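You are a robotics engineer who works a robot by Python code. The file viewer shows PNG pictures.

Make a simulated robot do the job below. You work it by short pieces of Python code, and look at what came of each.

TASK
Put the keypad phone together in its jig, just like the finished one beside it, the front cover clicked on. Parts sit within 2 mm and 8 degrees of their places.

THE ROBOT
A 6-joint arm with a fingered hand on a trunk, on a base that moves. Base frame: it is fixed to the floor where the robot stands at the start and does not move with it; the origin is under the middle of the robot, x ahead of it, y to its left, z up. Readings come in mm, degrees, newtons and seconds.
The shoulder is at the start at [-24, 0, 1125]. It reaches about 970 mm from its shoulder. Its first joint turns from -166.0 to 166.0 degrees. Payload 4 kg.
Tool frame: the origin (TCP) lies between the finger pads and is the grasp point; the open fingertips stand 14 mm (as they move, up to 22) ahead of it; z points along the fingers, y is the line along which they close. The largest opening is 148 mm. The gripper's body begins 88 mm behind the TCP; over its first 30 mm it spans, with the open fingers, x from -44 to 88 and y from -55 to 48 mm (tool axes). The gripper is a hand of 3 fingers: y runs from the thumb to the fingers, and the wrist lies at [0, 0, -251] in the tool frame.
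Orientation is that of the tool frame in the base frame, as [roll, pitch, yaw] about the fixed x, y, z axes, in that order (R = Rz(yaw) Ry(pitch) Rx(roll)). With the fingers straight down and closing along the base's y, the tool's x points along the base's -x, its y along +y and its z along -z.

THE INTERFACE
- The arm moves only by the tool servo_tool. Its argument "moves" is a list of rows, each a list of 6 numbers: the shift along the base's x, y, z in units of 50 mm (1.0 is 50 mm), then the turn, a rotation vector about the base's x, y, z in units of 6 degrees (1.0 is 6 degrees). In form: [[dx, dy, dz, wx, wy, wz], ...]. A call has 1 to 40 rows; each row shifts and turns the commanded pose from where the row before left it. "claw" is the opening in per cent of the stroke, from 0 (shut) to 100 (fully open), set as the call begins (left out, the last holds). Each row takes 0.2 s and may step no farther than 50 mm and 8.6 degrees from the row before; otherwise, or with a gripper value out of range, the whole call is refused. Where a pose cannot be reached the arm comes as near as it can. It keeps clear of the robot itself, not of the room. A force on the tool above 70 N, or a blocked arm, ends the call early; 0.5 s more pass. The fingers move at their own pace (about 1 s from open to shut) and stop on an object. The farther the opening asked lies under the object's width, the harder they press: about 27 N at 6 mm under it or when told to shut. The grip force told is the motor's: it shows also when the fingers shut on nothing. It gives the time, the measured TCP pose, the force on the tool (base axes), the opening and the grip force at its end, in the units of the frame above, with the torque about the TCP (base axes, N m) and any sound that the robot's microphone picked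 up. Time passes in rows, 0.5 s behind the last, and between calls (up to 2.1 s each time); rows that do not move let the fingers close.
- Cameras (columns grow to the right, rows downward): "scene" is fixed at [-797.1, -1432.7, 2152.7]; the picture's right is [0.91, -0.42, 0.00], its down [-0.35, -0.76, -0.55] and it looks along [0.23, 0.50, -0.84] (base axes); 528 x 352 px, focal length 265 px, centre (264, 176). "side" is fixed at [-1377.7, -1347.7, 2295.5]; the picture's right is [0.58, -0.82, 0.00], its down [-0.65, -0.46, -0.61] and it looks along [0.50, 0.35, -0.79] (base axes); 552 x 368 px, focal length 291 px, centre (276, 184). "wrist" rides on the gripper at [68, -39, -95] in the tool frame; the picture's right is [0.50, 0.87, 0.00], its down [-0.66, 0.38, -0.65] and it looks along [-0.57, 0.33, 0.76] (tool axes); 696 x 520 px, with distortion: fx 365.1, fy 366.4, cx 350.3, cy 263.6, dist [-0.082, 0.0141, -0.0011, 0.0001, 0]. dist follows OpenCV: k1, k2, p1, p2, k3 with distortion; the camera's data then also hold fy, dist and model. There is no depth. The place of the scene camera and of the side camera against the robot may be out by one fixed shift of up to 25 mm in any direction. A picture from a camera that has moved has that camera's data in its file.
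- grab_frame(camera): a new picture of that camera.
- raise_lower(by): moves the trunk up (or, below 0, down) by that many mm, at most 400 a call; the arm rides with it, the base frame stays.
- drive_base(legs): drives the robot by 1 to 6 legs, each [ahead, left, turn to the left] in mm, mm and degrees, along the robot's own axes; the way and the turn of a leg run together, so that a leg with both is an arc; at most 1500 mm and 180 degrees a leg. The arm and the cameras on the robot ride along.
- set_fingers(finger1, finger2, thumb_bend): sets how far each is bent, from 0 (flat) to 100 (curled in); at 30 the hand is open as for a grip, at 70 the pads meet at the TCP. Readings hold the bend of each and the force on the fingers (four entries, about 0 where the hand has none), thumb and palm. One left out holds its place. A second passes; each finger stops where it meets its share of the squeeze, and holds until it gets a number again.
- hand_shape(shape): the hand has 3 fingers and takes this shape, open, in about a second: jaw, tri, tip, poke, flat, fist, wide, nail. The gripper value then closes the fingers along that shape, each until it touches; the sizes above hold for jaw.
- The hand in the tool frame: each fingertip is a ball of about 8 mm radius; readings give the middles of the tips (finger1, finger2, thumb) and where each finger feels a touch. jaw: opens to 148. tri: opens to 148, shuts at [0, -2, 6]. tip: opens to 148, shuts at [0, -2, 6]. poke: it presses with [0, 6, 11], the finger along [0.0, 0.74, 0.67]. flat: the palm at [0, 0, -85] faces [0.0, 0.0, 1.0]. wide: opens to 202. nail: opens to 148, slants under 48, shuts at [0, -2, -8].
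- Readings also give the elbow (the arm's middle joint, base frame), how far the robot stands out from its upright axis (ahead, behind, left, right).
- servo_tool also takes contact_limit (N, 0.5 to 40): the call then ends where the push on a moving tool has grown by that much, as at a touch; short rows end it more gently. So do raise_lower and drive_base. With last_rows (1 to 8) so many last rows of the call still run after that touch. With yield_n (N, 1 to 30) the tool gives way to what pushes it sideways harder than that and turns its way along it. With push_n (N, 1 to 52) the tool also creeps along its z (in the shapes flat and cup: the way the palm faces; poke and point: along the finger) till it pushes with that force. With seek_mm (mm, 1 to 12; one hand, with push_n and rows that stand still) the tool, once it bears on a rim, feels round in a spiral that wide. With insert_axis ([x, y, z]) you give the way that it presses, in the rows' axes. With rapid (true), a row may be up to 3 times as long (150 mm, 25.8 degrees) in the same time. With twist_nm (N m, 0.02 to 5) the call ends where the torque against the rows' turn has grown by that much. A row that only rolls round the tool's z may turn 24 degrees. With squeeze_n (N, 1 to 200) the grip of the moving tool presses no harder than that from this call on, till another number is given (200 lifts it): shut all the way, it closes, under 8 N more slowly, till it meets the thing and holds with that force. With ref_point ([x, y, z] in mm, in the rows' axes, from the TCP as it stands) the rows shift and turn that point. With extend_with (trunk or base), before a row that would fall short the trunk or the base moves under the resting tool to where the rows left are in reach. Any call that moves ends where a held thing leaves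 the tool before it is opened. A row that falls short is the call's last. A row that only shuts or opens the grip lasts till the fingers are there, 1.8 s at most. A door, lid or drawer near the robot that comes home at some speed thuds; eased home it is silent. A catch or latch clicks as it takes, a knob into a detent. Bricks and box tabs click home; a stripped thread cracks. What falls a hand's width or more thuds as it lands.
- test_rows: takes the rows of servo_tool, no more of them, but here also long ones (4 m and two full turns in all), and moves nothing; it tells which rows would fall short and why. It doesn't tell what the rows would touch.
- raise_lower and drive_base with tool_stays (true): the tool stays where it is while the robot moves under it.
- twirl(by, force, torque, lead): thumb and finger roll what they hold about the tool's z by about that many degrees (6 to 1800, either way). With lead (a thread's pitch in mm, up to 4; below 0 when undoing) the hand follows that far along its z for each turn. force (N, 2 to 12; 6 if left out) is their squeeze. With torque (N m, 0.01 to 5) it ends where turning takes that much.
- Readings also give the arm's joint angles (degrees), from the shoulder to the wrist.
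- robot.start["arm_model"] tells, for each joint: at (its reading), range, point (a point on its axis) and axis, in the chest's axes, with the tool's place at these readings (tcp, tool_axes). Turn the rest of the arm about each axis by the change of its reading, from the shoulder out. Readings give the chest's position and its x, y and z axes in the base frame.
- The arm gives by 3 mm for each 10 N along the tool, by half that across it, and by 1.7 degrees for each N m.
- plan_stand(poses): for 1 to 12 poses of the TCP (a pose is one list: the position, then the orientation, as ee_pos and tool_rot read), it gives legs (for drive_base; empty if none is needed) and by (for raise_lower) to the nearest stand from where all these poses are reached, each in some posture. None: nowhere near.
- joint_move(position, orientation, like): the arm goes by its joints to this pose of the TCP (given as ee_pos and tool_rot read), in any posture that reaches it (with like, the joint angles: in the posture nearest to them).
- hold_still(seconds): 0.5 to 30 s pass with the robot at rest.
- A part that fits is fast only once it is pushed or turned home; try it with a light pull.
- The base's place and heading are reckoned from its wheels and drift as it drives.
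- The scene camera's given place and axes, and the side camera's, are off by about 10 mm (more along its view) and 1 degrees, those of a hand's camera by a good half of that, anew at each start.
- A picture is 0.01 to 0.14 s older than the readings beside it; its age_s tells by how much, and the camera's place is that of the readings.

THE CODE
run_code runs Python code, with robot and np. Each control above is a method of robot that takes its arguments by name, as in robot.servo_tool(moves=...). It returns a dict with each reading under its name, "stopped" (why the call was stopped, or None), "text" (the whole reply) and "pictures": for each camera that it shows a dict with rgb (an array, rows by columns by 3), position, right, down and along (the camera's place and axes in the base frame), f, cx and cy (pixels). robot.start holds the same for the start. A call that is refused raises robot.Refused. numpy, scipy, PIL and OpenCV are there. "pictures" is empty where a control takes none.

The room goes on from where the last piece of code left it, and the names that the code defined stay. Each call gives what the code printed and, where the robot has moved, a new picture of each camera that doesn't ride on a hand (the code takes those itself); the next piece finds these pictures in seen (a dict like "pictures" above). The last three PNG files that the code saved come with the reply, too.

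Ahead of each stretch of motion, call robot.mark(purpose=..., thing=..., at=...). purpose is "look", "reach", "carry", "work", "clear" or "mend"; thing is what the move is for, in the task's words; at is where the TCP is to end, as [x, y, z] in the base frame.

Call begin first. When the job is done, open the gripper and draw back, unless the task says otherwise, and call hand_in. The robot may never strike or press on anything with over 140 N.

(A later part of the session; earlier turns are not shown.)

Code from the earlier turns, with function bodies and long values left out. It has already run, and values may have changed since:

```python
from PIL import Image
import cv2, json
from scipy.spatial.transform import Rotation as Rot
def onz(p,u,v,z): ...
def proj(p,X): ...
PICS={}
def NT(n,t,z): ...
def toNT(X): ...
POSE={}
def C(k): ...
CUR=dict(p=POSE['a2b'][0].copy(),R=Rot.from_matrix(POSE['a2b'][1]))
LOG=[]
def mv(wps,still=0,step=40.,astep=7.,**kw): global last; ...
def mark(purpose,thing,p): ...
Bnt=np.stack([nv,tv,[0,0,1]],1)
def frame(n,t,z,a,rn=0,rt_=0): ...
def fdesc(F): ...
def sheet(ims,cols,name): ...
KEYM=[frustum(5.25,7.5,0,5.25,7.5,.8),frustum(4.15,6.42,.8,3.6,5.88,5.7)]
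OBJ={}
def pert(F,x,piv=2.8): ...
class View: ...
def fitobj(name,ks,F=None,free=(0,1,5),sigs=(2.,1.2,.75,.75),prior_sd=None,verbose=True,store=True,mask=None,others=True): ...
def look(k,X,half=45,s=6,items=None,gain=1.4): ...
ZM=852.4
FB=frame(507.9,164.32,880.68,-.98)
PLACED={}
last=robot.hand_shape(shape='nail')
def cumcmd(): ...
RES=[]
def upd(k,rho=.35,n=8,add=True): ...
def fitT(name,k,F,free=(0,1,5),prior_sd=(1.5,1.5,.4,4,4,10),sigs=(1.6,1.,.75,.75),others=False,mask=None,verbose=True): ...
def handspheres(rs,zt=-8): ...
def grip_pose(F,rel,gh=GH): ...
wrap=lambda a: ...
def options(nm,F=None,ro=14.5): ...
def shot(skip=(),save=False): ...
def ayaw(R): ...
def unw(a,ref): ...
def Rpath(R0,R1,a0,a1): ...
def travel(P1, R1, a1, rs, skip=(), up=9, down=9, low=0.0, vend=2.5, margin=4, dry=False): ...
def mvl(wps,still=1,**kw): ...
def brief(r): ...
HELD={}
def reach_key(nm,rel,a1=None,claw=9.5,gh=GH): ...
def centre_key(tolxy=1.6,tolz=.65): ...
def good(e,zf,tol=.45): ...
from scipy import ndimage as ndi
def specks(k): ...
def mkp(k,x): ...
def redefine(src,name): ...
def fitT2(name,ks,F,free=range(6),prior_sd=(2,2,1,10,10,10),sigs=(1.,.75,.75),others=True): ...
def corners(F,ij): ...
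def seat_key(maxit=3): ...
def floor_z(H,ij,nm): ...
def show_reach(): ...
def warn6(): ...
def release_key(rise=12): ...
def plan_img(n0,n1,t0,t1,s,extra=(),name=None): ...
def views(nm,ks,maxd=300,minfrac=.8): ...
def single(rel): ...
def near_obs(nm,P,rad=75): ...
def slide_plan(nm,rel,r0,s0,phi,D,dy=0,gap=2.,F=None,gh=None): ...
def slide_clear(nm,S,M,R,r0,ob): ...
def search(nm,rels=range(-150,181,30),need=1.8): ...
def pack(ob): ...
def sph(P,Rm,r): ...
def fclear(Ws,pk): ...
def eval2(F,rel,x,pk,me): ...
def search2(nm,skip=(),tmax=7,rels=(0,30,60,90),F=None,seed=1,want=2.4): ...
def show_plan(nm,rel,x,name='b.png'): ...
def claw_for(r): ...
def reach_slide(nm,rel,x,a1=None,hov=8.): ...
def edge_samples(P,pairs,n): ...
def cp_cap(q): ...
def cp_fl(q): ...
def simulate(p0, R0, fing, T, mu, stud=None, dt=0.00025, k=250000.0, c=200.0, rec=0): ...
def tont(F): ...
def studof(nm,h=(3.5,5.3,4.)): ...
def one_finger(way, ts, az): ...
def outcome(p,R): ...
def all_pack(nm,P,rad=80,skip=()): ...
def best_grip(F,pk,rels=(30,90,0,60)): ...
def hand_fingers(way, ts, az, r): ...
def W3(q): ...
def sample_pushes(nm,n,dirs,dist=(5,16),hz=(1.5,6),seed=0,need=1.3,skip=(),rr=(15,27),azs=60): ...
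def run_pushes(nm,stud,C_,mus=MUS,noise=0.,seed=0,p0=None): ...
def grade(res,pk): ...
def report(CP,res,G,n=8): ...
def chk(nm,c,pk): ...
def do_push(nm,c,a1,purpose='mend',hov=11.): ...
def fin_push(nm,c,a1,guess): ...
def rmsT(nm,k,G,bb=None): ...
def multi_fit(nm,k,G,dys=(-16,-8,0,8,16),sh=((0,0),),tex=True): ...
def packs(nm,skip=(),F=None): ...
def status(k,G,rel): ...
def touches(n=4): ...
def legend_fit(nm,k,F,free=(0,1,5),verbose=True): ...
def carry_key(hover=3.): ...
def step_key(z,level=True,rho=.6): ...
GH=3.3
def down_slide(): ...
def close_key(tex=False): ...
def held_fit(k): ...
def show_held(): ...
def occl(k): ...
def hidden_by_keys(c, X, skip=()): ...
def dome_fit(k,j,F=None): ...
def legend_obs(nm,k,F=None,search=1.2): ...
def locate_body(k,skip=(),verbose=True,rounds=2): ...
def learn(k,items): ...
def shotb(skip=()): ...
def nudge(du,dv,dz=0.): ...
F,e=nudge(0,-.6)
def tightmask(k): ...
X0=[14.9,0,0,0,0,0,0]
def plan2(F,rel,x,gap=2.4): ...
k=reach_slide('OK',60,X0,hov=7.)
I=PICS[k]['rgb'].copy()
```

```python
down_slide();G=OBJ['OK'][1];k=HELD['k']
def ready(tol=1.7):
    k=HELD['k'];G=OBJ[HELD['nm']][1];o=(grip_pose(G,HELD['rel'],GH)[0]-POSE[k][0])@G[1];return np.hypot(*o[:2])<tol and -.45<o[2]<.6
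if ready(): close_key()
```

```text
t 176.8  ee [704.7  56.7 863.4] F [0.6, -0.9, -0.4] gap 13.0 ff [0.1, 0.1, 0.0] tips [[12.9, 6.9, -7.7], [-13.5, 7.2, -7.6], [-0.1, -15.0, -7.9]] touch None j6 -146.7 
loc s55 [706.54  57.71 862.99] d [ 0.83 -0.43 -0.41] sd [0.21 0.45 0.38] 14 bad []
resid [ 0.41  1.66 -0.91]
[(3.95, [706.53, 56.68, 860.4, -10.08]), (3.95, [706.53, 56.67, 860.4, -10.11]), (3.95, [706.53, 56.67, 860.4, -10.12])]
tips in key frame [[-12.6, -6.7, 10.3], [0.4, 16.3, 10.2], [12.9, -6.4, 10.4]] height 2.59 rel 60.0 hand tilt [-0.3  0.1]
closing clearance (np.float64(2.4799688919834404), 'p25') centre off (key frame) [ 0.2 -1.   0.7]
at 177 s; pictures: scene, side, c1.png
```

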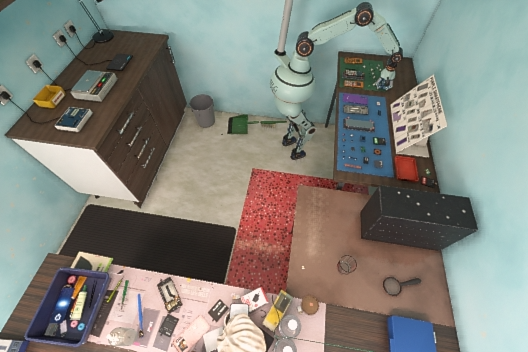

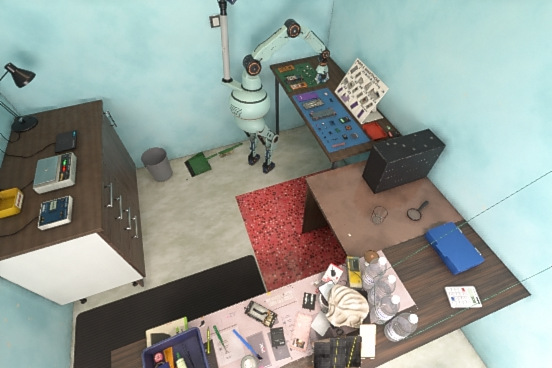

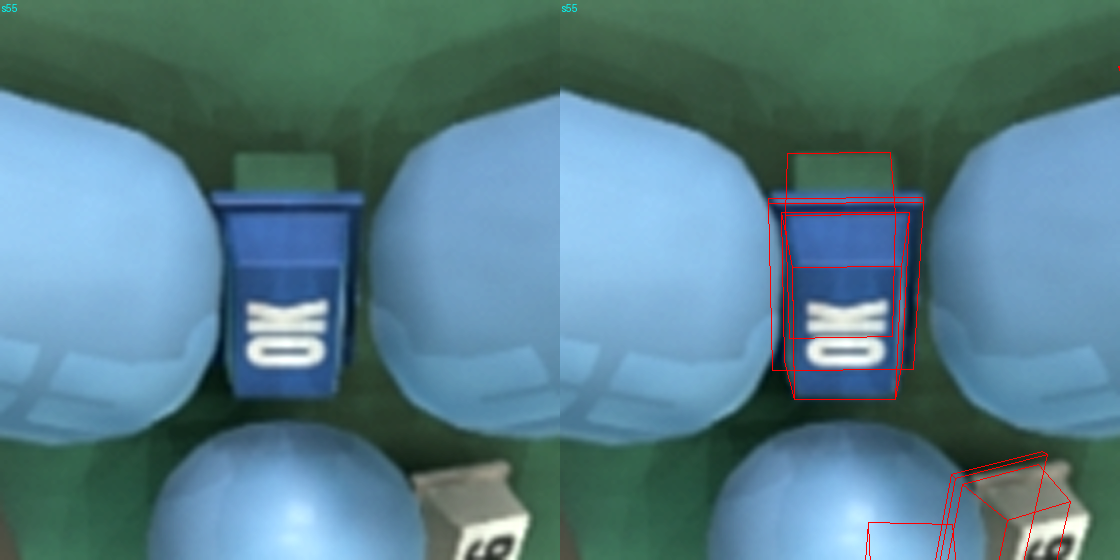

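```python
def recentre(zoff=0.):
    nm,k,rel=HELD['nm'],HELD['k'],HELD['rel'];G=OBJ[nm][1];e=grip_pose(G,rel,GH+zoff)[0]-POSE[k][0]
    mv([(CUR['p']+(POSE[k][0]-CUR['p'])*.5+e,CUR['R'],3)],still=1);k=shot([nm]);upd(k);HELD['k']=k;G=multi_fit(nm,k,G,dys=(0,));status(k,G,rel)
recentre(-.1)
if ready(): close_key()
```

```text
t 177.3  ee [704.8  55.3 864.7] F [0.2, -0.8, 1.0] gap 13.0 ff [0.0, 0.0, 0.0] tips [[12.9, 6.9, -7.7], [-13.5, 7.2, -7.6], [-0.1, -15.0, -7.9]] touch None j6 -146.8 
loc s56 [706.78  56.2  864.5 ] d [ 1.31 -0.13 -0.33] sd [0.21 0.43 0.35] 14 bad []
resid [0.51 0.72 0.27]
[(4.02, [706.63, 56.46, 860.4, -10.11])]
tips in key frame [[-12.2, -8.0, 11.8], [0.7, 15.1, 11.7], [13.3, -7.6, 11.9]] height 4.1 rel 60.1 hand tilt [-0.2  0.1]
closing clearance (np.float64(4.265159247855613), 'p25') centre off (key frame) [-0.2  0.2 -0.8]
at 177 s; pictures: scene, side, c1.png
```

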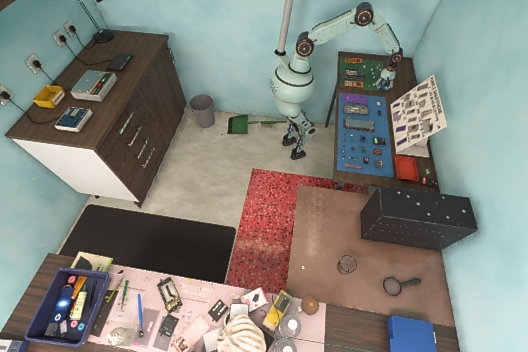

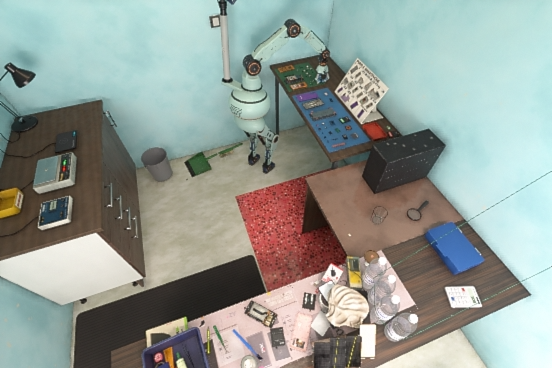

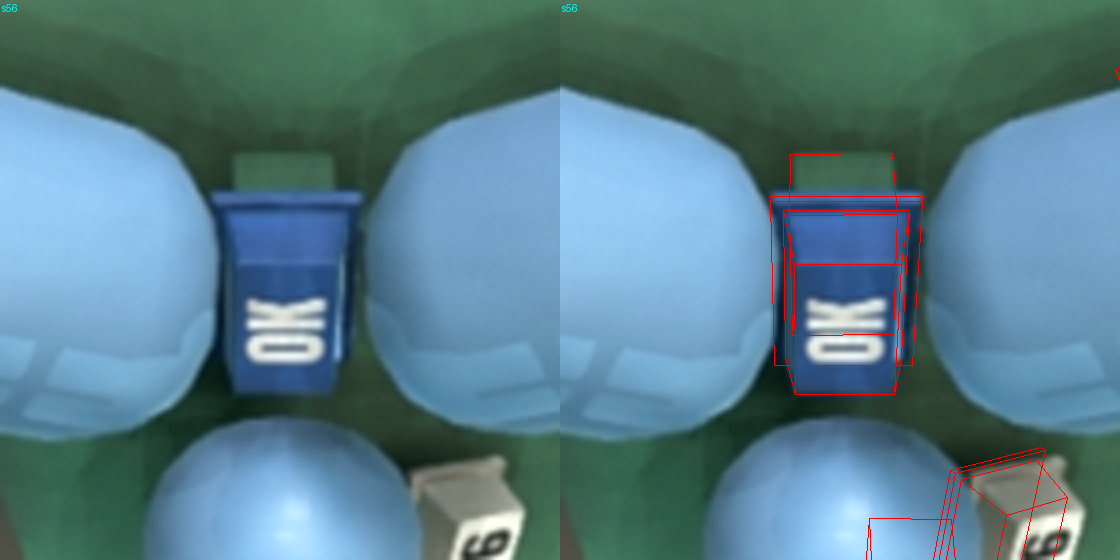

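```python
am=robot.start['arm_model'];print(am if len(str(am))<2500 else str(am)[:2500]);print({k:v for k,v in last.items() if k not in('pictures','text')})
print(len(LOG),[(i,len(L[4])) for i,L in enumerate(LOG)][-60:])
```

```text
{'at': [-25.1, -5.42, 0.0, 117.77, -3.69, 60.8, -63.29], 'range': [[-164.0, 164.0], [-84.0, 118.0], [0.0, 0.0], [2.0, 147.0], [-164.0, 164.0], [-115.0, 115.0], [-172.0, 172.0]], 'point': [[30.0, 0.0, -167.5], [30.0, 0.0, 0.0], [20.4, -4.5, 111.8], [32.2, 1.0, 376.3], [138.0, 50.6, 369.4], [334.8, 142.8, 280.0], [344.1, 142.8, 210.7]], 'axis': [[0.0, 0.0, -1.0], [-0.4242, 0.9056, 0.0], [0.0, 0.0, 0.0], [-0.4242, 0.9056, 0.0], [0.8375, 0.3923, -0.3803], [-0.4455, 0.8933, -0.0595], [0.1324, 0.0, -0.9912]], 'slides': [False, False, False, False, False, False, False], 'tcp': [368.0, 142.8, 31.6], 'tool_axes': [[-0.9912, 0.0, -0.1324], [0.0, 1.0, 0.0], [0.1324, 0.0, -0.9912]]}
{'stopped': None, 't': 177.3, 'ee_pos': [621.2, -337.5, 864.7], 'tool_rot': [179.7, 0.1, -163.0], 'contact_force': [0.2, -0.8, 1.0], 'moment': [-0.03, -0.01, 0.02], 'finger_gap': 13.0, 'gripper_force': 0.0, 'shape': 'nail', 'bend': [71.0, 72.0, 60.0], 'finger forces': [0.0, 0.0, 0.0, 0.0, 0.0, 0.0], 'fingertips': [[12.9, 6.9, -7.7], [-13.5, 7.2, -7.6], [-0.1, -15.0, -7.9]], 'joint angles': [35.2, 44.6, 0.0, 84.0, 6.5, 45.5, -146.8], 'elbow': [409.8, -170.4, 1333.5], "joints allow a turn about the tool's z of": [320.0, -20.0], 'trunk travel left (down, up)': [-275.0, 42.0], 'robot x, y, heading': [174.0, -0.8, -0.5], 'stands out': [516.0, 278.0, 360.0, 418.0], 'chest position': [113.6, 0.2, 1129.3], 'chest axes': [[0.9912, -0.0062, -0.1322], [0.0063, 1.0, 0.0], [0.1322, -0.0008, 0.9912]]}
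108 [(48, 2), (49, 4), (50, 12), (51, 3), (52, 2), (53, 3), (54, 14), (55, 4), (56, 3), (57, 29), (58, 3), (59, 3), (60, 2), (61, 4), (62, 14), (63, 4), (64, 2), (65, 2), (66, 4), (67, 2), (68, 2), (69, 3), (70, 2), (71, 3), (72, 19), (73, 2), (74, 4), (75, 13), (76, 3), (77, 2), (78, 2), (79, 14), (80, 4), (81, 2), (82, 3), (83, 21), (84, 2), (85, 5), (86, 8), (87, 2), (88, 2), (89, 2), (90, 3), (91, 3), (92, 19), (93, 3), (94, 1), (95, 2), (96, 8), (97, 4), (98, 3), (99, 13), (100, 2), (101, 2), (102, 1), (103, 1), (104, 2), (105, 12), (106, 4), (107, 2)]
at 177 s; pictures: none, as the robot has not moved
```

```python
JI=[0,1,3,4,5,6];AX=np.array(am['axis']);PT=np.array(am['point']);Q0=np.array(am['at']);CH=(np.array(last['chest position']),np.array(last['chest axes']).T)
def fk(q):
    R=np.eye(3);p=np.zeros(3);axs=[];pts=[]
    for i,j in enumerate(JI):
        axs.append(R@AX[j]);pts.append(R@PT[j]+p);Rj=Rot.from_rotvec(AX[j]/np.linalg.norm(AX[j])*(q[i]-Q0[j]),degrees=True).as_matrix();p=p+R@(PT[j]-Rj@PT[j]);R=R@Rj
    tcp=R@np.array(am['tcp'])+p;Rt=R@np.array(am['tool_axes']).T
    J=np.array([np.r_[CH[1]@np.cross(a,tcp-x)*np.pi/180,CH[1]@a] for a,x in zip(axs,pts)]).T
    return CH[0]+CH[1]@tcp,CH[1]@Rt,J
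qn=np.array(last['joint angles'])[JI];p,R_,J=fk(qn);print(p,last['ee_pos'],Rot.from_matrix(R_).as_euler('xyz',degrees=True));print(np.round(np.vstack([Bnt.T@J[:3],J[3:]]),2))
def ik(P,R,q):
    for it in range(12):
        p,R_,J=fk(q);e=np.r_[P-p,Rot.from_matrix(R@R_.T).as_rotvec(degrees=True)]
        if np.abs(e).max()<1e-3: break
        q=q+np.linalg.solve(J,e)*min(1,30/np.abs(np.linalg.solve(J,e)).max())
    return q
# walk back through the log
def build(i0):
    data=[];q=np.array(last['joint angles'])[JI];byee={}
    for k_ in PICS:
        if k_ in POSE: byee[tuple(PICS[k_]['ee'])]=k_
    for i in range(len(LOG)-1,i0-1,-1):
        L=LOG[i];k_=byee.get(tuple(L[2]));P=POSE[k_][0] if k_ else np.array(L[2]);R=Rot.from_euler('xyz',L[3],degrees=True);Pm=P.copy();q=ik(P,R.as_matrix(),q);qs=[q];Je=fk(q)[2];qq=q
        for r in L[4][::-1]:
            P=P-np.array(r[:3])*50;R=Rot.from_rotvec(np.array(r[3:])*6,degrees=True).inv()*R;qq=ik(P,R.as_matrix(),qq);qs.append(qq)
        dq=np.diff(qs[::-1],axis=0);cmd=np.array(L[4])[:,:3].sum(0)*50
        data.append(dict(i=i,k=k_,P=Pm,dq=dq,J=Je,cmd=cmd,q=q));q=qq if np.abs(dq).sum()<400 else q
    return data[::-1]
DATA=build(48)
for a,b in zip(DATA[:-1],DATA[1:]):
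    if np.linalg.norm(b['cmd'])<15 and np.linalg.norm(b['cmd'])>0: print(b['i'],b['k'],a['k'],'cmd',(Bnt.T@b['cmd']).round(1),'err',(Bnt.T@(b['P']-a['P']-b['cmd'])).round(1),'dq',b['dq'].sum(0).round(2).tolist())
```

```text
[ 621.4 -338.2  865.2] [621.2, -337.5, 864.7] [ 179.7    0.1 -163.1]
[[ -0.1  -4.6  -8.2   0.4  -4.3  -0. ]
 [-10.6  -0.6  -0.    3.1   0.5   0. ]
 [  0.8 -10.2  -4.7   0.    0.    0. ]
 [ -0.1   0.6   0.6   0.6   0.6   0. ]
 [  0.    0.8   0.8  -0.5   0.8   0. ]
 [ -1.   -0.1  -0.1  -0.7   0.   -1. ]]
51 s5 s4 cmd [ 0.4  0.1 -2.8] err [ 0.7 -0.1 -0.5] dq [2.16, -1.06, 3.19, 8.76, -5.95, -12.81]
53 s6 None cmd [ 0.  0. 14.] err [-0.7  0.4 -0.7] dq [0.09, -2.16, -0.12, -0.65, 2.26, 0.63]
56 s9 s8 cmd [0. 0. 5.] err [-1.6  0.9  0.3] dq [0.01, -0.47, 0.04, -0.01, 0.43, 0.0]
58 s11 s10 cmd [ 1.6 -0.5 -1.9] err [-2.1  0.5  2. ] dq [0.07, 0.36, -0.17, -0.02, -0.31, 0.99]
59 s12 s11 cmd [ 0.9 -0.3 -1.3] err [ 0.1  0.5 -0.2] dq [0.0, 0.23, -0.08, -0.14, -0.24, 1.21]
60 s13 s12 cmd [ 0.  -0.4 -0. ] err [-0.7 -0.6 -0. ] dq [0.06, 0.0, 0.01, 0.02, -0.0, -0.07]
61 s14 s13 cmd [ 0.  0. 12.] err [ 0.9 -0.  -0.3] dq [0.09, -1.66, -0.1, -0.35, 1.76, 0.31]
62 s15 s14 cmd [ -2.1  -0.2 -13.5] err [-0.1 -0.1 -0.2] dq [0.09, 1.68, 0.56, 1.32, -2.25, -61.46]
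63 s16 s15 cmd [0.  0.3 0.5] err [ 0.5 -0.5  0.2] dq [-0.04, -0.07, -0.01, -0.03, 0.08, 0.07]
65 s17 None cmd [0.  0.3 1.5] err [-0.2 -0.6  0.3] dq [-0.03, -0.21, -0.02, -0.06, 0.22, 0.1]
66 s19 s17 cmd [ 0.   0.3 -0.5] err [ 0.2 -0.3  0.4] dq [-0.05, 0.07, -0.01, 0.0, -0.07, 0.04]
68 s20 s19 cmd [ 1.8 -0.2 -1.6] err [ 0.4  0.5 -0.4] dq [0.06, 0.39, -0.33, 0.03, -0.06, -0.09]
71 s22 None cmd [ 0.  0. 12.] err [-0.2 -1.1  0.4] dq [0.09, -1.66, -0.1, -0.37, 1.76, 0.33]
73 s24 s23 cmd [ 0.4 -0.4  0.6] err [0.7 0.6 0.6] dq [0.05, -0.03, -0.06, -0.01, 0.06, 1.78]
76 s27 s26 cmd [-0.  -0.4 -2.8] err [-0.1  0.2 -0.2] dq [-0.31, 0.36, 0.09, -1.24, -0.58, 1.29]
78 s28 None cmd [ 0.  0. 12.] err [-1.7 -1.3 -0.8] dq [0.08, -1.77, -0.09, -0.31, 1.86, 0.27]
80 None s29 cmd [-2.5 -2.7 -8.1] err [-1.5  0.8 -0.2] dq [0.28, 0.7, 0.55, 0.63, -1.19, -2.21]
87 s36 s35 cmd [ 0.1  1.1 -0.4] err [ 0.2 -1.1 -0.7] dq [-0.16, 0.07, -0.07, -0.14, 0.01, 5.28]
88 s37 s36 cmd [1.7 0.4 0.3] err [ 0.8 -0.  -0.3] dq [-0.05, 0.13, -0.39, -0.13, 0.27, 3.11]
89 s38 s37 cmd [-1.3 -0.   0.7] err [-0.4 -0.2  0.5] dq [-0.01, -0.21, 0.29, 0.01, -0.08, -0.01]
91 s42 s39 cmd [0.  0.  2.5] err [ 0.1 -0.1 -1.1] dq [0.02, -0.3, 0.02, -0.05, 0.28, 0.04]
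93 s44 s43 cmd [ 1.3  0.2 -2.6] err [ 0.8  0.  -0.5] dq [-0.01, 0.47, -0.23, 0.05, -0.24, -0.04]
95 s45 None cmd [ 0.  0. 12.] err [ 1.1 -1.   0.3] dq [0.08, -1.65, -0.1, -0.32, 1.75, 0.28]
97 s47 s46 cmd [-0.7  0.1 -8. ] err [-0.4  0.  -0.4] dq [-0.04, 0.9, 0.09, 0.29, -0.97, -0.79]
100 s50 s49 cmd [ 0.5  1.6 -1. ] err [0.2 0.5 1.1] dq [-0.24, 0.22, -0.15, -0.06, -0.08, 0.29]
101 s51 s50 cmd [-0.1  0.1 -1.1] err [ 0.   0.6 -0.6] dq [-0.03, 0.17, 0.02, 0.04, -0.19, -0.01]
102 s52 s51 cmd [-0.  -0.6  0. ] err [-0.   0.5 -0. ] dq [0.09, -0.01, 0.03, 0.04, -0.02, -0.13]
104 s53 s52 cmd [ 0.  0. 12.] err [-0.1 -0.4  0.5] dq [0.08, -1.89, -0.11, -0.48, 1.99, 0.44]
106 s55 s54 cmd [-0.9  0.4 -6.4] err [-1.4  0.9 -0.1] dq [-0.1, 0.5, 0.25, 0.01, -0.78, -0.7]
107 s56 s55 cmd [ 0.1 -0.5  0.3] err [ 0.1 -1.   1.2] dq [0.05, -0.01, -0.04, 0.0, 0.05, -0.05]
at 177 s; pictures: none, as the robot has not moved
```

```python
stops={58,85}
def predict(d,g):
    e=np.zeros(6);out=[]
    for D in DATA:
        for dq in D['dq']: e=np.clip(e-dq/d,-1,1)
        out.append(D['J'][:3]@(e*g))
    return np.array(out)
pairs=[(n-1,n) for n in range(1,len(DATA)) if DATA[n]['i'] not in stops and 0<np.linalg.norm(DATA[n]['cmd'])<16]
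Y=np.array([DATA[b]['P']-DATA[a]['P']-DATA[b]['cmd'] for a,b in pairs]);print(len(Y),np.sqrt((Y**2).mean(0)))
for d in (.003,.01,.02,.04,.08,.15):
    A=[]
    for j in range(6):
        Pj=predict(np.full(6,d),np.eye(6)[j]);A.append(np.array([Pj[b]-Pj[a] for a,b in pairs]).ravel())
    A=np.array(A).T[:,:5];g=np.linalg.lstsq(A,Y.ravel(),rcond=None)[0];print(d,g.round(3).tolist(),np.sqrt(((A@g-Y.ravel())**2).mean()).round(2))
# joint-space errors of the small moves
for a,b in pairs:
    if DATA[a]['k'] and DATA[b]['k']:
        dR=Rot.from_matrix(POSE[DATA[b]['k']][1]@POSE[DATA[a]['k']][1].T).as_rotvec(degrees=True);dq=ik(POSE[DATA[b]['k']][0],POSE[DATA[b]['k']][1],DATA[b]['q'])-ik(POSE[DATA[a]['k']][0],POSE[DATA[a]['k']][1],DATA[a]['q'])
        print(DATA[b]['k'],'cmd',DATA[b]['dq'].sum(0).round(2).tolist()[:5],'got',dq.round(2).tolist()[:5])
```

```text
29 [0.7 0.7 0.5]
0.003 [0.011, -0.009, -0.012, -0.008, -0.017] 0.63
0.01 [0.006, -0.007, -0.007, -0.039, -0.008] 0.63
0.02 [0.002, -0.005, -0.01, -0.062, -0.008] 0.63
0.04 [-0.006, -0.003, -0.013, -0.073, -0.011] 0.63
0.08 [-0.01, -0.006, -0.027, -0.081, -0.032] 0.62
0.15 [-0.018, -0.008, -0.042, -0.081, -0.051] 0.6
s5 cmd [2.16, -1.06, 3.19, 8.76, -5.95] got [2.07, -0.81, 2.83, 8.23, -5.57]
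s9 cmd [0.01, -0.47, 0.04, -0.01, 0.43] got [-0.09, -0.64, 0.36, 0.1, 0.31]
s12 cmd [0.0, 0.23, -0.08, -0.14, -0.24] got [-0.02, 0.32, -0.21, -0.03, -0.08]
s13 cmd [0.06, 0.0, 0.01, 0.02, -0.0] got [0.15, -0.07, 0.16, 0.16, -0.1]
s14 cmd [0.09, -1.66, -0.1, -0.35, 1.76] got [-0.02, -1.55, -0.26, -0.86, 1.75]
s15 cmd [0.09, 1.68, 0.56, 1.32, -2.25] got [0.07, 1.7, 0.56, 1.18, -2.26]
s16 cmd [-0.04, -0.07, -0.01, -0.03, 0.08] got [0.06, -0.05, -0.09, 0.05, 0.16]
s19 cmd [-0.05, 0.07, -0.01, 0.0, -0.07] got [0.0, 0.02, -0.02, 0.01, -0.01]
s20 cmd [0.06, 0.39, -0.33, 0.03, -0.06] got [0.0, 0.49, -0.44, 0.03, -0.02]
s24 cmd [0.05, -0.03, -0.06, -0.01, 0.06] got [-0.21, -0.03, -0.22, -0.75, 0.15]
s27 cmd [-0.31, 0.36, 0.09, -1.24, -0.58] got [-0.33, 0.42, 0.01, -1.23, -0.47]
s36 cmd [-0.16, 0.07, -0.07, -0.14, 0.01] got [0.02, 0.17, -0.09, 0.12, -0.05]
s37 cmd [-0.05, 0.13, -0.39, -0.13, 0.27] got [-0.07, 0.23, -0.51, -0.26, 0.24]
s38 cmd [-0.01, -0.21, 0.29, 0.01, -0.08] got [0.01, -0.27, 0.31, -0.02, 0.05]
s42 cmd [0.02, -0.3, 0.02, -0.05, 0.28] got [-0.0, -0.2, 0.09, -0.08, -0.01]
s44 cmd [-0.01, 0.47, -0.23, 0.05, -0.24] got [0.03, 0.64, -0.43, 0.11, -0.14]
s47 cmd [-0.04, 0.9, 0.09, 0.29, -0.97] got [-0.05, 0.9, 0.2, 0.3, -1.12]
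s50 cmd [-0.24, 0.22, -0.15, -0.06, -0.08] got [-0.41, 0.08, -0.24, -0.62, 0.14]
s51 cmd [-0.03, 0.17, 0.02, 0.04, -0.19] got [-0.11, 0.22, 0.1, 0.16, -0.45]
s52 cmd [0.09, -0.01, 0.03, 0.04, -0.02] got [0.02, -0.0, 0.01, 0.01, 0.01]
s53 cmd [0.08, -1.89, -0.11, -0.48, 1.99] got [0.14, -1.99, -0.06, -0.5, 2.03]
s55 cmd [-0.1, 0.5, 0.25, 0.01, -0.78] got [-0.15, 0.33, 0.62, 0.13, -0.97]
s56 cmd [0.05, -0.01, -0.04, 0.0, 0.05] got [0.13, -0.14, -0.0, -0.08, 0.09]
at 177 s; pictures: none, as the robot has not moved
```

```python
def recentre(zoff=0.,rho=.3):
    nm,k,rel=HELD['nm'],HELD['k'],HELD['rel'];G=OBJ[nm][1];P=grip_pose(G,rel,GH+zoff)[0]
    cum,_=cumcmd();b=np.mean([r[0] for r in RES[-4:]],0);CUR['p']=cum+b+rho*(POSE[k][0]-cum-b);print('delta',toNT(P-CUR['p']))
    mv([(P,CUR['R'],3)],still=0);k=shot([nm]);upd(k);HELD['k']=k;G=multi_fit(nm,k,G,dys=(0,));status(k,G,rel)
def ready(tol=1.7):
    k=HELD['k'];G=OBJ[HELD['nm']][1];o=(grip_pose(G,HELD['rel'],GH)[0]-POSE[k][0])@G[1];return np.hypot(*o[:2])<tol and -.65<o[2]<.6
recentre(-.1,rho=.6)
if ready(): close_key()
```

```text
delta [-0.2  0.3 -0.7]
t 177.6  ee [704.8  55.3 864.7] F [-0.1, -0.3, 0.6] gap 13.0 ff [0.1, 0.0, 0.0] tips [[12.9, 6.9, -7.7], [-13.5, 7.2, -7.6], [-0.1, -15.0, -7.9]] touch None j6 -146.8 
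loc s57 [706.84  56.16 864.49] d [ 1.34 -0.18 -0.34] sd [0.21 0.43 0.35] 14 bad []
resid [0.55 0.18 0.81]
[(3.97, [706.51, 56.38, 860.4, -10.23])]
tips in key frame [[-12.0, -7.9, 11.8], [0.9, 15.1, 11.7], [13.5, -7.5, 11.9]] height 4.09 rel 60.2 hand tilt [-0.2  0.1]
closing clearance (np.float64(4.2474268619788385), 'p25') centre off (key frame) [-0.4  0.2 -0.8]
at 178 s; pictures: scene, side, c1.png
```

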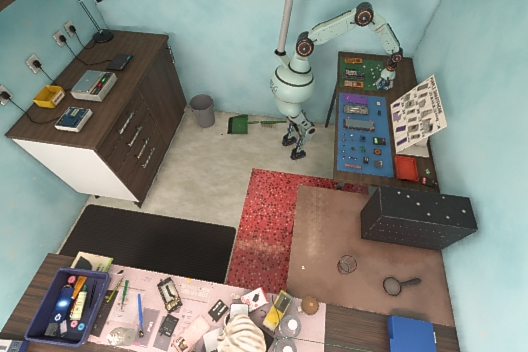

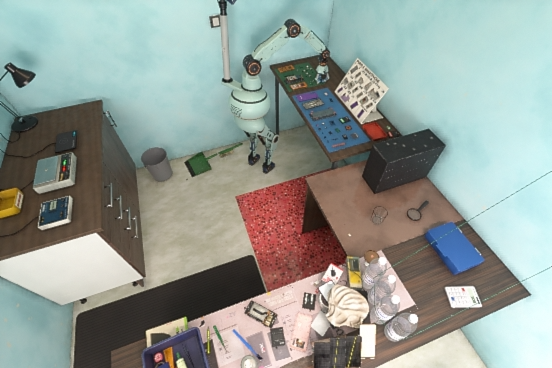

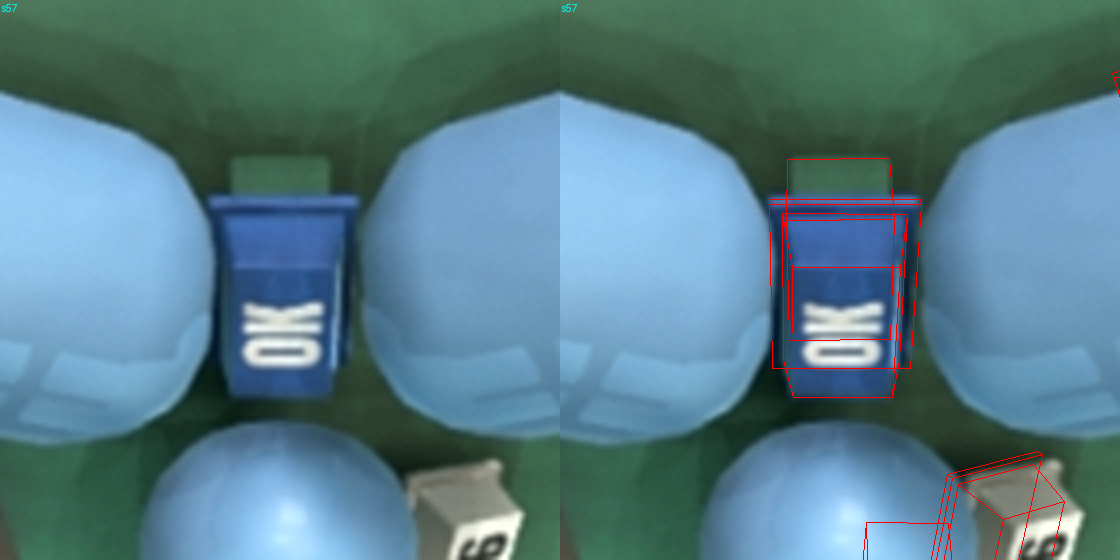

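```python
mv([(CUR['p']+[0,0,-.45],CUR['R'],3)],still=1);k=shot(['OK']);upd(k);HELD['k']=k;G=multi_fit('OK',k,OBJ['OK'][1],dys=(0,));status(k,G,60)
if ready(): close_key()
```

```text
t 178.1  ee [704.8  55.3 864.6] F [0.2, -0.7, 1.0] gap 13.0 ff [0.1, 0.0, 0.0] tips [[12.9, 6.9, -7.7], [-13.5, 7.2, -7.6], [-0.1, -15.0, -7.9]] touch None j6 -146.8 
loc s58 [706.8   56.17 864.45] d [ 1.31 -0.16 -0.28] sd [0.21 0.43 0.35] 14 bad []
resid [0.36 0.01 1.14]
[(4.07, [706.63, 56.4, 860.4, -10.31])]
tips in key frame [[-12.2, -8.0, 11.8], [0.7, 15.1, 11.7], [13.3, -7.6, 11.9]] height 4.05 rel 60.3 hand tilt [-0.2  0.1]
closing clearance (np.float64(4.204531748228976), 'p25') centre off (key frame) [-0.2  0.2 -0.7]
at 178 s; pictures: scene, side, c1.png
```

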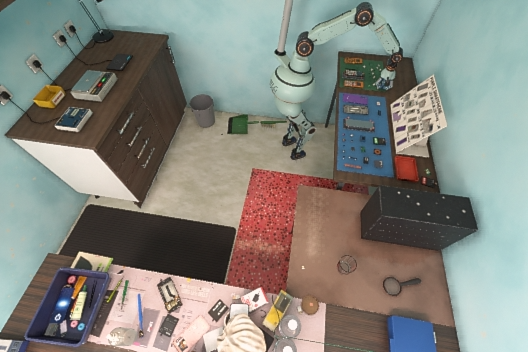

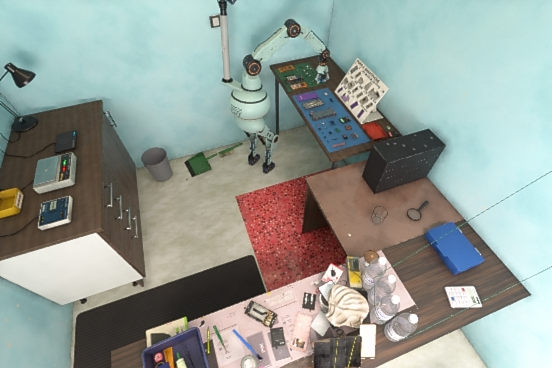

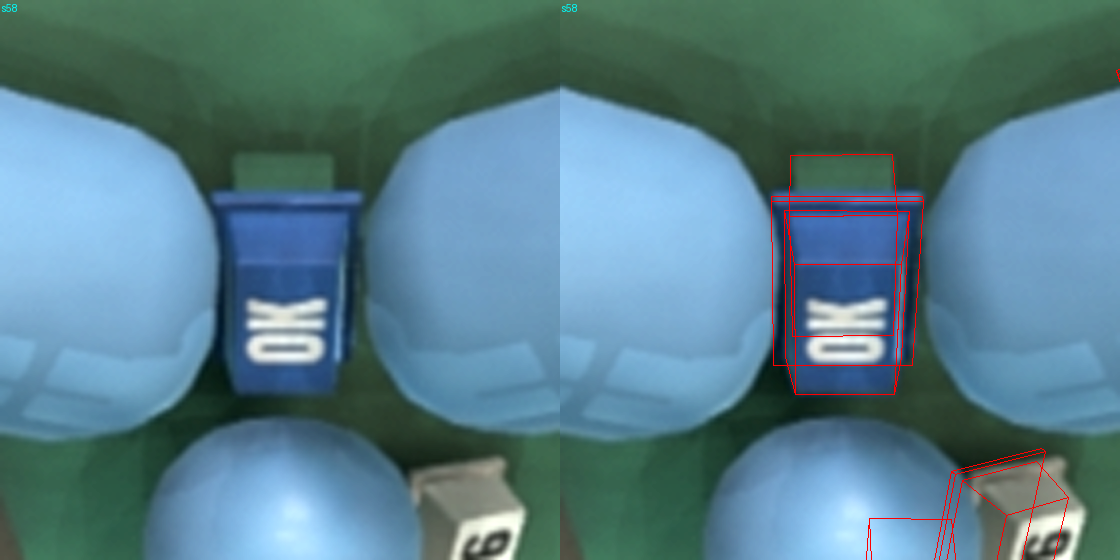

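```python
close_key()
```

```text
t 179.4  ee [704.7  55.2 864.5] F [-0.21, -0.25, 0.79] gap 5.1 ff [1.7, 1.3, 1.0] tips [[8.9, 5.4, -8.0], [-7.2, 5.1, -9.1], [-0.6, -10.1, -7.8]] touch [[4.8, 2.2, -0.4], [-7.0, 3.7, -2.3], [1.0, -5.5, -1.3]] j6 -146.8 
loc s59 [706.94  55.91 864.17] d [ 1.38 -0.45 -0.47] sd [0.19 0.41 0.29] 16 bad ['CALL']
resid [ 0.34 -0.32  0.74]
[(3.57, [1.38, 0.59, 3.77, -60.06]), (3.82, [0.06, 1.45, 3.77, -59.98]), (3.82, [0.16, 1.63, 3.77, -60.0])]
legend s59 [1.6, 0.84, 3.77, -59.29, -0.28, -0.0] rms 0.064 n 53 sd [0.1 0.1 2.4]
legend s59 [1.79, 1.13, 3.77, -57.98, -0.28, -0.0] rms 0.067 n 54 sd [0.1 0.1 2.8]
r [10.4  8.8 10.1]
touch z [[-0.7, -1.8], [-1.6, -1.7], [-1.3, -1.9]] mean [[4.8, 1.6, -1.2], [-6.9, 4.4, -1.6], [1.2, -5.3, -1.6]] ff [2.  1.4 1.4] gap 4.9 None
at 180 s; pictures: scene, side, c1.png
```

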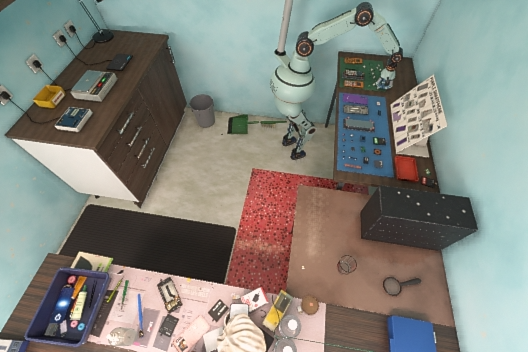

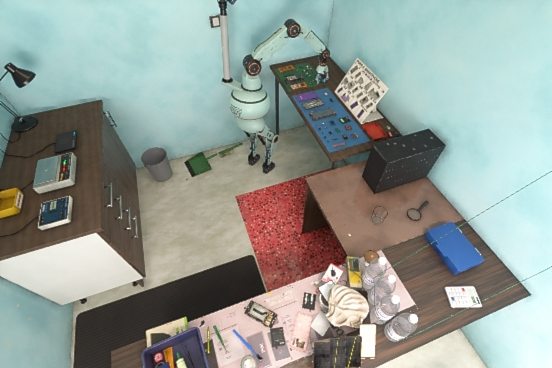

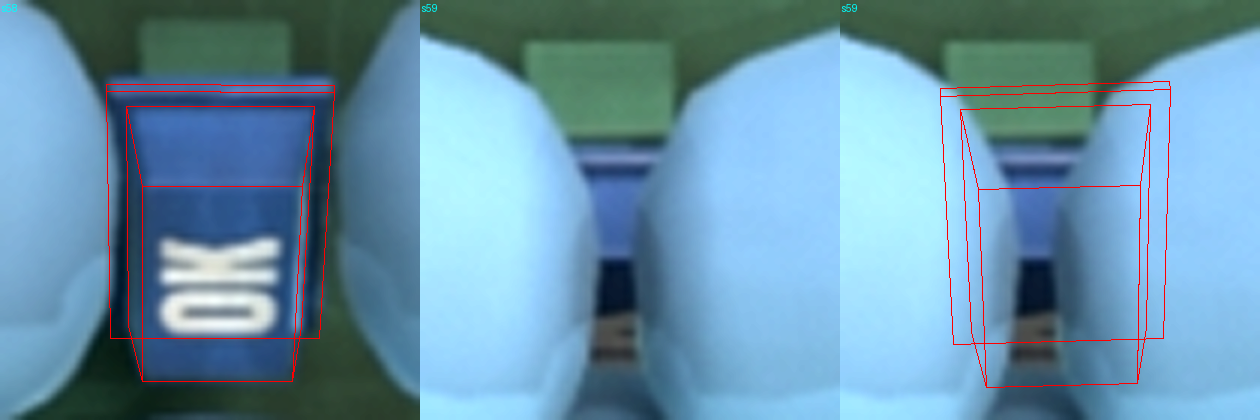

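```python
mark('mend','OK key',CUR['p'])
mv([],still=2,claw=9.5);k=shot(['OK']);upd(k);HELD['k']=k
G=multi_fit('OK',k,pert(OBJ['OK'][1],np.r_[0,3,0,0,0,0.]),dys=(-6,0,6));status(k,G,60)
print(fdesc(fitT('OK',k,G,free=range(6),prior_sd=(1,1,1,6,6,5),others=True)))
```

```text
t 181.6  ee [704.8  55.3 864.1] F [-0.21, -0.01, 1.03] gap 13.7 ff [0.0, 0.0, 0.0] tips [[12.8, 7.6, -7.5], [-11.8, 7.4, -8.8], [0.4, -15.1, -7.6]] touch None j6 -146.8 
loc s60 [706.92  56.21 863.7 ] d [ 1.07 -0.01  0.18] sd [0.21 0.41 0.31] 15 bad []
resid [ 0.16 -0.08  0.22]
[(3.93, [707.55, 58.32, 860.4, -3.83]), (3.99, [706.95, 58.24, 860.4, -7.9]), (4.0, [706.95, 58.24, 860.4, -8.03])]
tips in key frame [[-14.1, -8.0, 10.8], [0.5, 11.7, 12.1], [11.5, -11.4, 10.8]] height 3.3 rel 53.8 hand tilt [-0.2  0.1]
closing clearance (np.float64(3.5269378856227265), 'p25') centre off (key frame) [0.5 2.1 0. ]
fitT OK s60 [707.73, 60.85, 857.68, -4.61, 2.85, 1.07] rms 4.0 sd [0.03 0.13 0.14 0.28 0.39 0.27]
[707.73, 60.85, 857.68, -4.61, 2.85, 1.07]
at 182 s; pictures: scene, side, c1.png
```

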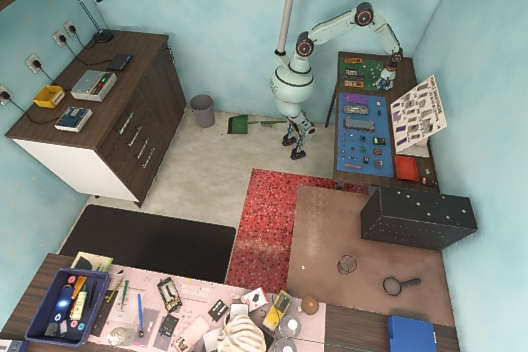

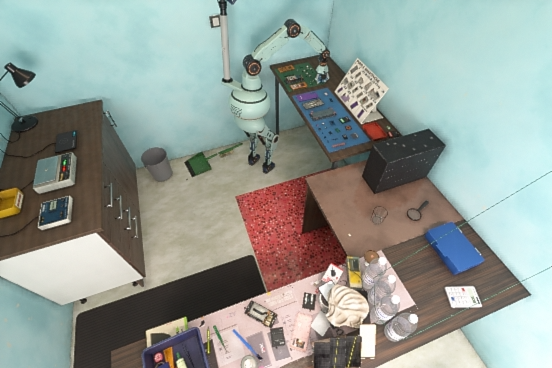

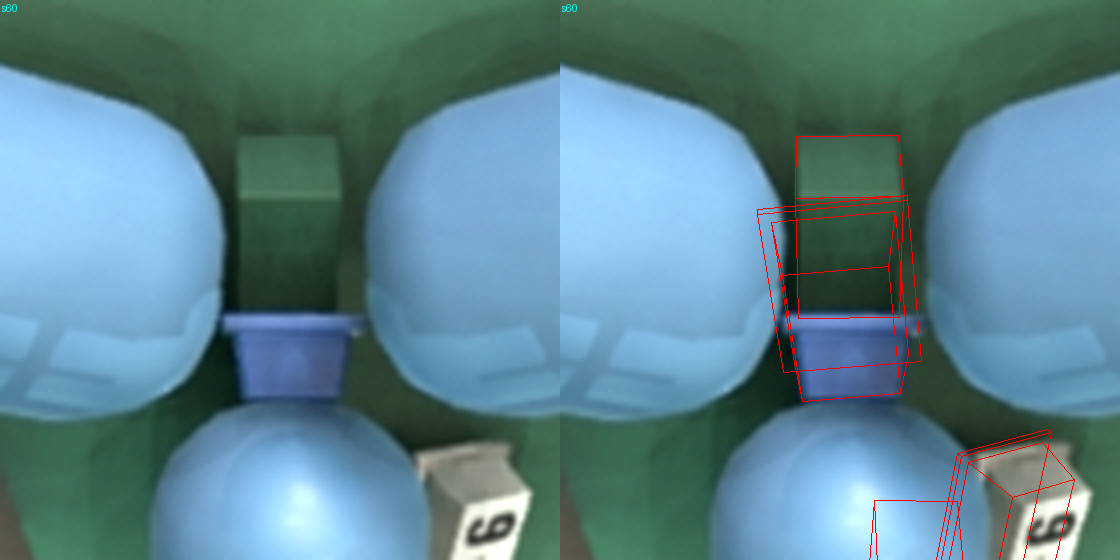

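```python
c=[]
for tl in (25,35,45):
    G=frame(0,0,0,-10);Rk=G[1]@Rot.from_euler('x',-tl,degrees=True).as_matrix();z=ZM+15*np.sin(np.radians(tl))
    X=onz(C(k),*(np.array(proj(C(k),OBJ['OK'][1][0])[0]).astype(int)-70+np.array([292,313])/4),z)
    F0=(X+Rk@[0,7.5,0],Rk);F=fitobj('OK',[k],F=F0,free=range(6),prior_sd=(1,1,.6,5,5,5),mask=tightmask(k),sigs=(1.5,1,.75),store=False)
    print([(toNT(F[0]+F[1]@[a,b,0])).round(1).tolist() for a in(-5.3,5.3) for b in(-7.5,7.5)]);c.append(F)
OBJ['OK']=(KEYM,c[1])
F9=fitobj('9',['s54','s56','s60','s10','s22','b3','s14'],free=range(6),sigs=(3,2,1.2,.75,.75));print([(toNT(F9[0]+F9[1]@[a,b,0])).round(1).tolist() for a in(-5.3,5.3) for b in(-7.5,7.5)])
fitobj('p25',[k,'s58'],sigs=(1.2,.75));fitobj('1',['s54','s32','s33','s22','s10'],sigs=(2,1.2,.75),mask=None)
sheet([look(k,NT(704,75,858),70,5,items=[],gain=1.6),look(k,NT(704,75,858),70,5,gain=1.6)],2,'c1.png')
```

```text
OK [708.27, 71.88, 854.25, -4.3, -15.31, 6.76] rms 7.1 sd [0.07 0.32 0.4  1.38 0.46 0.39] 1
[[702.7, 65.1, 856.8], [703.3, 79.5, 852.7], [713.2, 64.3, 855.8], [713.9, 78.7, 851.7]]
OK [708.35, 70.04, 854.91, -6.98, -24.07, 6.11] rms 7.4 sd [0.06 0.34 0.4  0.93 0.4  0.39] 1
[[702.5, 63.8, 858.3], [703.7, 77.4, 852.1], [713.0, 62.7, 857.7], [714.2, 76.3, 851.5]]
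OK [708.08, 66.0, 855.72, -10.57, -43.77, 9.01] rms 7.2 sd [0.11 0.33 0.38 0.39 0.66 0.64] 1
[[702.3, 61.4, 861.1], [703.4, 72.0, 850.6], [712.8, 60.0, 860.8], [713.9, 70.6, 850.3]]
9 [700.06, 88.37, 856.64, 154.06, 0.44, -33.86] rms 9.0 sd [0.02 0.01 0.02 0.16 0.25 0.2 ] 7
[[706.7, 92.8, 861.2], [701.3, 79.3, 857.4], [698.8, 97.4, 855.9], [693.4, 83.9, 852.1]]
p25 [706.51, 56.57, 852.4, -7.33, 0.0, 0.0] rms 5.1 sd [0.06 0.03 0.54] 2
1 [678.06, 53.26, 852.4, 14.4, 0.0, 0.0] rms 7.9 sd [0.02 0.01 0.17] 5
at 182 s; pictures: c1.png
```

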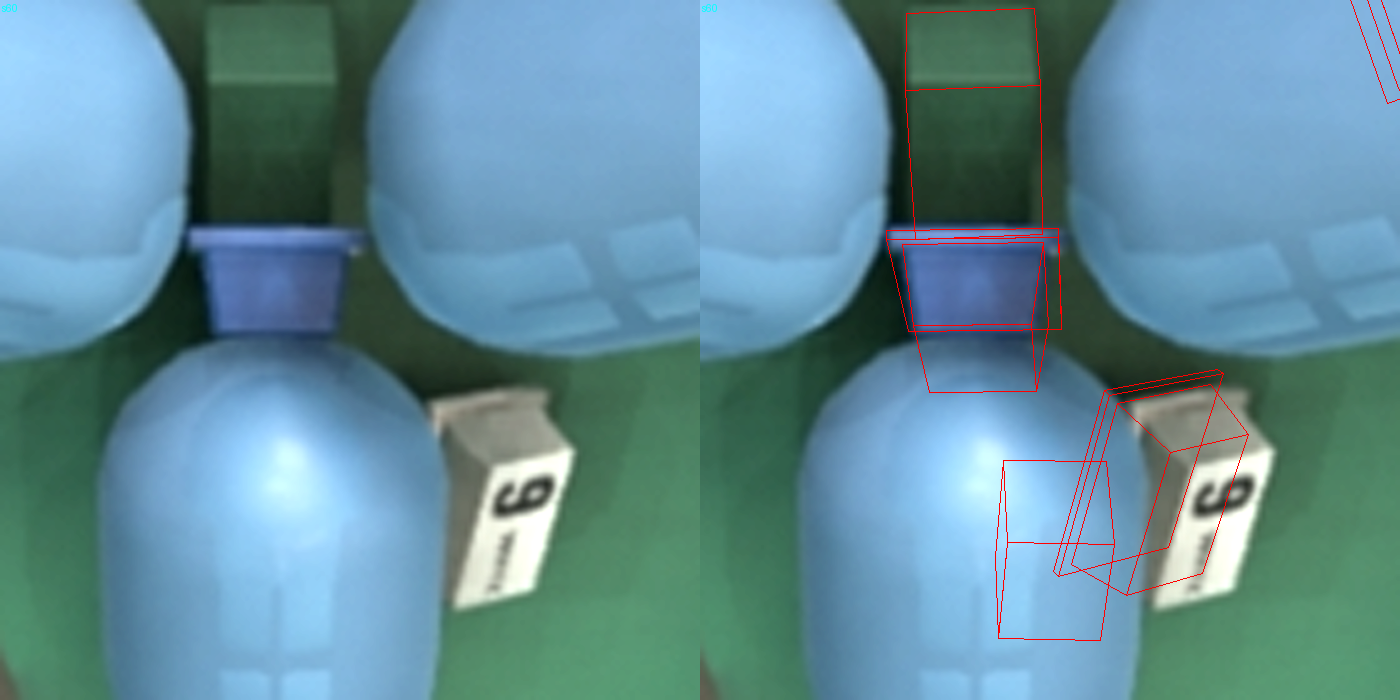

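```python
def kmodel(d):
    fu,fv,ft,bu,bv,tu,tv,h=d;sq=lambda a,b,z:np.array([[a,b,z],[-a,b,z],[-a,-b,z],[a,-b,z]],float)
    return [np.vstack([sq(fu,fv,0),sq(fu,fv,ft)]),np.vstack([sq(bu,bv,ft),sq(tu,tv,h)])]
D0=np.array([5.3,7.5,.6,4.4,6.7,3.6,5.9,5.7])
def lin(v):
    v.I=255*(v.I/255)**2.2*2.5
def fit_dims(sets,linear=False,d0=D0):
    # sets: list of (F,[views]) ; xy,yaw free for each, dims shared
    d=d0.copy();Fs=[s[0] for s in sets]
    for sig in (1.2,.8,.7,.7):
        Vs=[[View(k,'_',F,mg=4,others=False,mask=occl(k)) for k in s[1]] for s,F in zip(sets,Fs)];Vs=[[v for v in vs if v.ok] for vs in Vs]
        if linear: [lin(v) for vs in Vs for v in vs]
        def R(d,Fs,upd=False,only=None):
            M=kmodel(d);out=[]
            for i,(vs,F) in enumerate(zip(Vs,Fs)):
                for v in vs: v.M=M;out.append(v.res(F,sig,upd=upd) if only in(None,i) else v.r0)
                if upd:
                    for v,r in zip(vs,out[-len(vs):]): v.r0=r
            return np.concatenate(out)
        for it in range(2):
            r0=R(d,Fs,True);J=[(R(d+np.eye(8)[j]*.04,Fs)-r0)/.04 for j in range(8)]
            for i in range(len(Fs)):
                for j in (0,1,5):
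                    x=np.zeros(6);x[j]=.04 if j<3 else .4;G=list(Fs);G[i]=pert(Fs[i],x);J.append((R(d,G,only=i)-r0)/x[j])
            J=np.array(J).T;s2=(r0**2).mean()*12;Hh=J.T@J/s2+np.eye(J.shape[1])*.3;x=-np.linalg.solve(Hh,J.T@r0/s2);x[:8]=np.clip(x[:8],-.3,.3);d=d+x[:8]
            Fs=[pert(F,np.r_[x[8+3*i],x[9+3*i],0,0,0,x[10+3*i]]) for i,F in enumerate(Fs)]
    print('dims',d.round(2).tolist(),'sd',np.sqrt(np.diag(np.linalg.inv(Hh)))[:8].round(2).tolist(),'rms',np.sqrt((r0**2).mean()).round(2));return d,Fs
S8=(frame(610.05,97.9,ZM,-46),['s23','s24','s46','s47','s22','s10']);SOK=(frame(706.6,56.2,860.4,-10.2),['s24','s54','s55','s58','s32']);ST=(frame(642.6,130.7,ZM,-116.4),['s29','g1']);SB=(frame(695.9,353.9,ZM,164.4),['s7']);SH=(OBJ['#'][1],['s7','s8','s9'])
for sets in ([S8],[SOK],[SB,SH,ST],[S8,SOK,SB,SH,ST]):
    for linear in (False,True): d,Fs=fit_dims(sets,linear)
```

```text
dims [5.38, 7.52, 1.0, 4.46, 6.93, 3.55, 5.88, 5.89] sd [0.01, 0.01, 0.01, 0.02, 0.02, 0.01, 0.01, 0.01] rms 7.04
dims [5.36, 7.37, 0.94, 4.46, 6.9, 3.52, 5.79, 5.91] sd [0.01, 0.01, 0.01, 0.01, 0.01, 0.01, 0.01, 0.0] rms 8.57
dims [5.47, 7.52, 1.2, 4.34, 6.99, 3.53, 5.8, 6.05] sd [0.03, 0.02, 0.03, 0.02, 0.03, 0.02, 0.03, 0.02] rms 6.9
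dims [5.51, 7.41, 1.1, 4.29, 6.75, 3.53, 5.85, 6.09] sd [0.03, 0.02, 0.02, 0.02, 0.02, 0.02, 0.02, 0.01] rms 7.58
dims [5.25, 7.47, 0.81, 5.22, 6.31, 3.61, 5.98, 5.88] sd [0.0, 0.01, 0.03, 0.01, 0.02, 0.0, 0.01, 0.02] rms 6.0
dims [5.19, 7.41, 0.71, 5.14, 6.32, 3.62, 6.12, 5.36] sd [0.0, 0.01, 0.02, 0.01, 0.01, 0.0, 0.01, 0.02] rms 7.34
dims [5.31, 7.49, 1.02, 4.56, 6.92, 3.63, 5.9, 5.91] sd [0.0, 0.01, 0.01, 0.01, 0.01, 0.0, 0.01, 0.01] rms 6.81
dims [5.26, 7.41, 1.01, 4.52, 6.8, 3.59, 5.82, 5.92] sd [0.0, 0.0, 0.01, 0.01, 0.01, 0.0, 0.0, 0.0] rms 8.19
at 182 s; pictures: none, as the robot has not moved
```

```python
Mn=kmodel([5.3,7.5,1.,4.5,6.85,3.6,5.9,5.95])
for a,b in zip(KEYM,Mn): a[:]=b-[0,0,.25]
ZK=ZM+.25;GH=3.0
for nm,(M,F) in list(OBJ.items()):
    if M is KEYM and nm not in PLACED and nm not in('6','9','OK','MENU'): OBJ[nm]=(M,(F[0]+[0,0,.25],F[1]))
KV=np.vstack([KEYM[0],KEYM[1][4:]]).astype(float)
def cp_fl(q): return np.clip(q,[-5.3,-7.5,-.25],[5.3,7.5,.75])
def crn(F): return [(toNT(F[0]+F[1]@[a,b,-.25])).round(1).tolist() for a in(-5.3,5.3) for b in(-7.5,7.5)]
F9=OBJ['9'][1];F9=(F9[0]+Bnt@[-1.6,1.2,0],F9[1])
F9=fitobj('9',['s54','s56','s60'],F=F9,free=(0,1,5),sigs=(3,2,1.2,.75),mask=None,others=False)
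F9=fitobj('9',['s54','s56','s60','s10','s22','s14'],F=F9,free=range(6),sigs=(1.2,.75,.75),others=False);print(crn(F9))
G=frame(0,0,0,-10);Rk=G[1]@Rot.from_euler('x',-33,degrees=True).as_matrix();F0=(NT(707.3,61.6,ZM+8.1)+Rk@[0,7.5,.25],Rk)
F=fitobj('OK',[k],F=F0,free=(0,1,5),mask=tightmask(k),sigs=(2,1.5,1,.75));print(crn(F))
sheet([look(k,NT(704,75,858),70,5,gain=1.6),look('s10',F9[0],23,15,gain=1.3)],2,'c1.png')
```

```text
9 [698.24, 90.3, 856.64, 155.93, 1.7, -33.82] rms 5.5 sd [0.01 0.01 0.09] 3
9 [698.13, 89.65, 857.21, 155.61, 3.03, -31.32] rms 7.4 sd [0.01 0.01 0.01 0.13 0.15 0.12] 6
[[704.9, 94.3, 861.3], [700.0, 80.7, 857.5], [696.5, 98.7, 856.5], [691.6, 85.0, 852.7]]
OK [708.36, 67.44, 856.62, -8.49, -32.71, 4.61] rms 7.9 sd [0.03 0.03 0.29] 1
[[702.3, 61.7, 860.5], [703.9, 74.2, 852.3], [712.8, 60.4, 860.5], [714.4, 72.9, 852.3]]
at 182 s; pictures: c1.png
```

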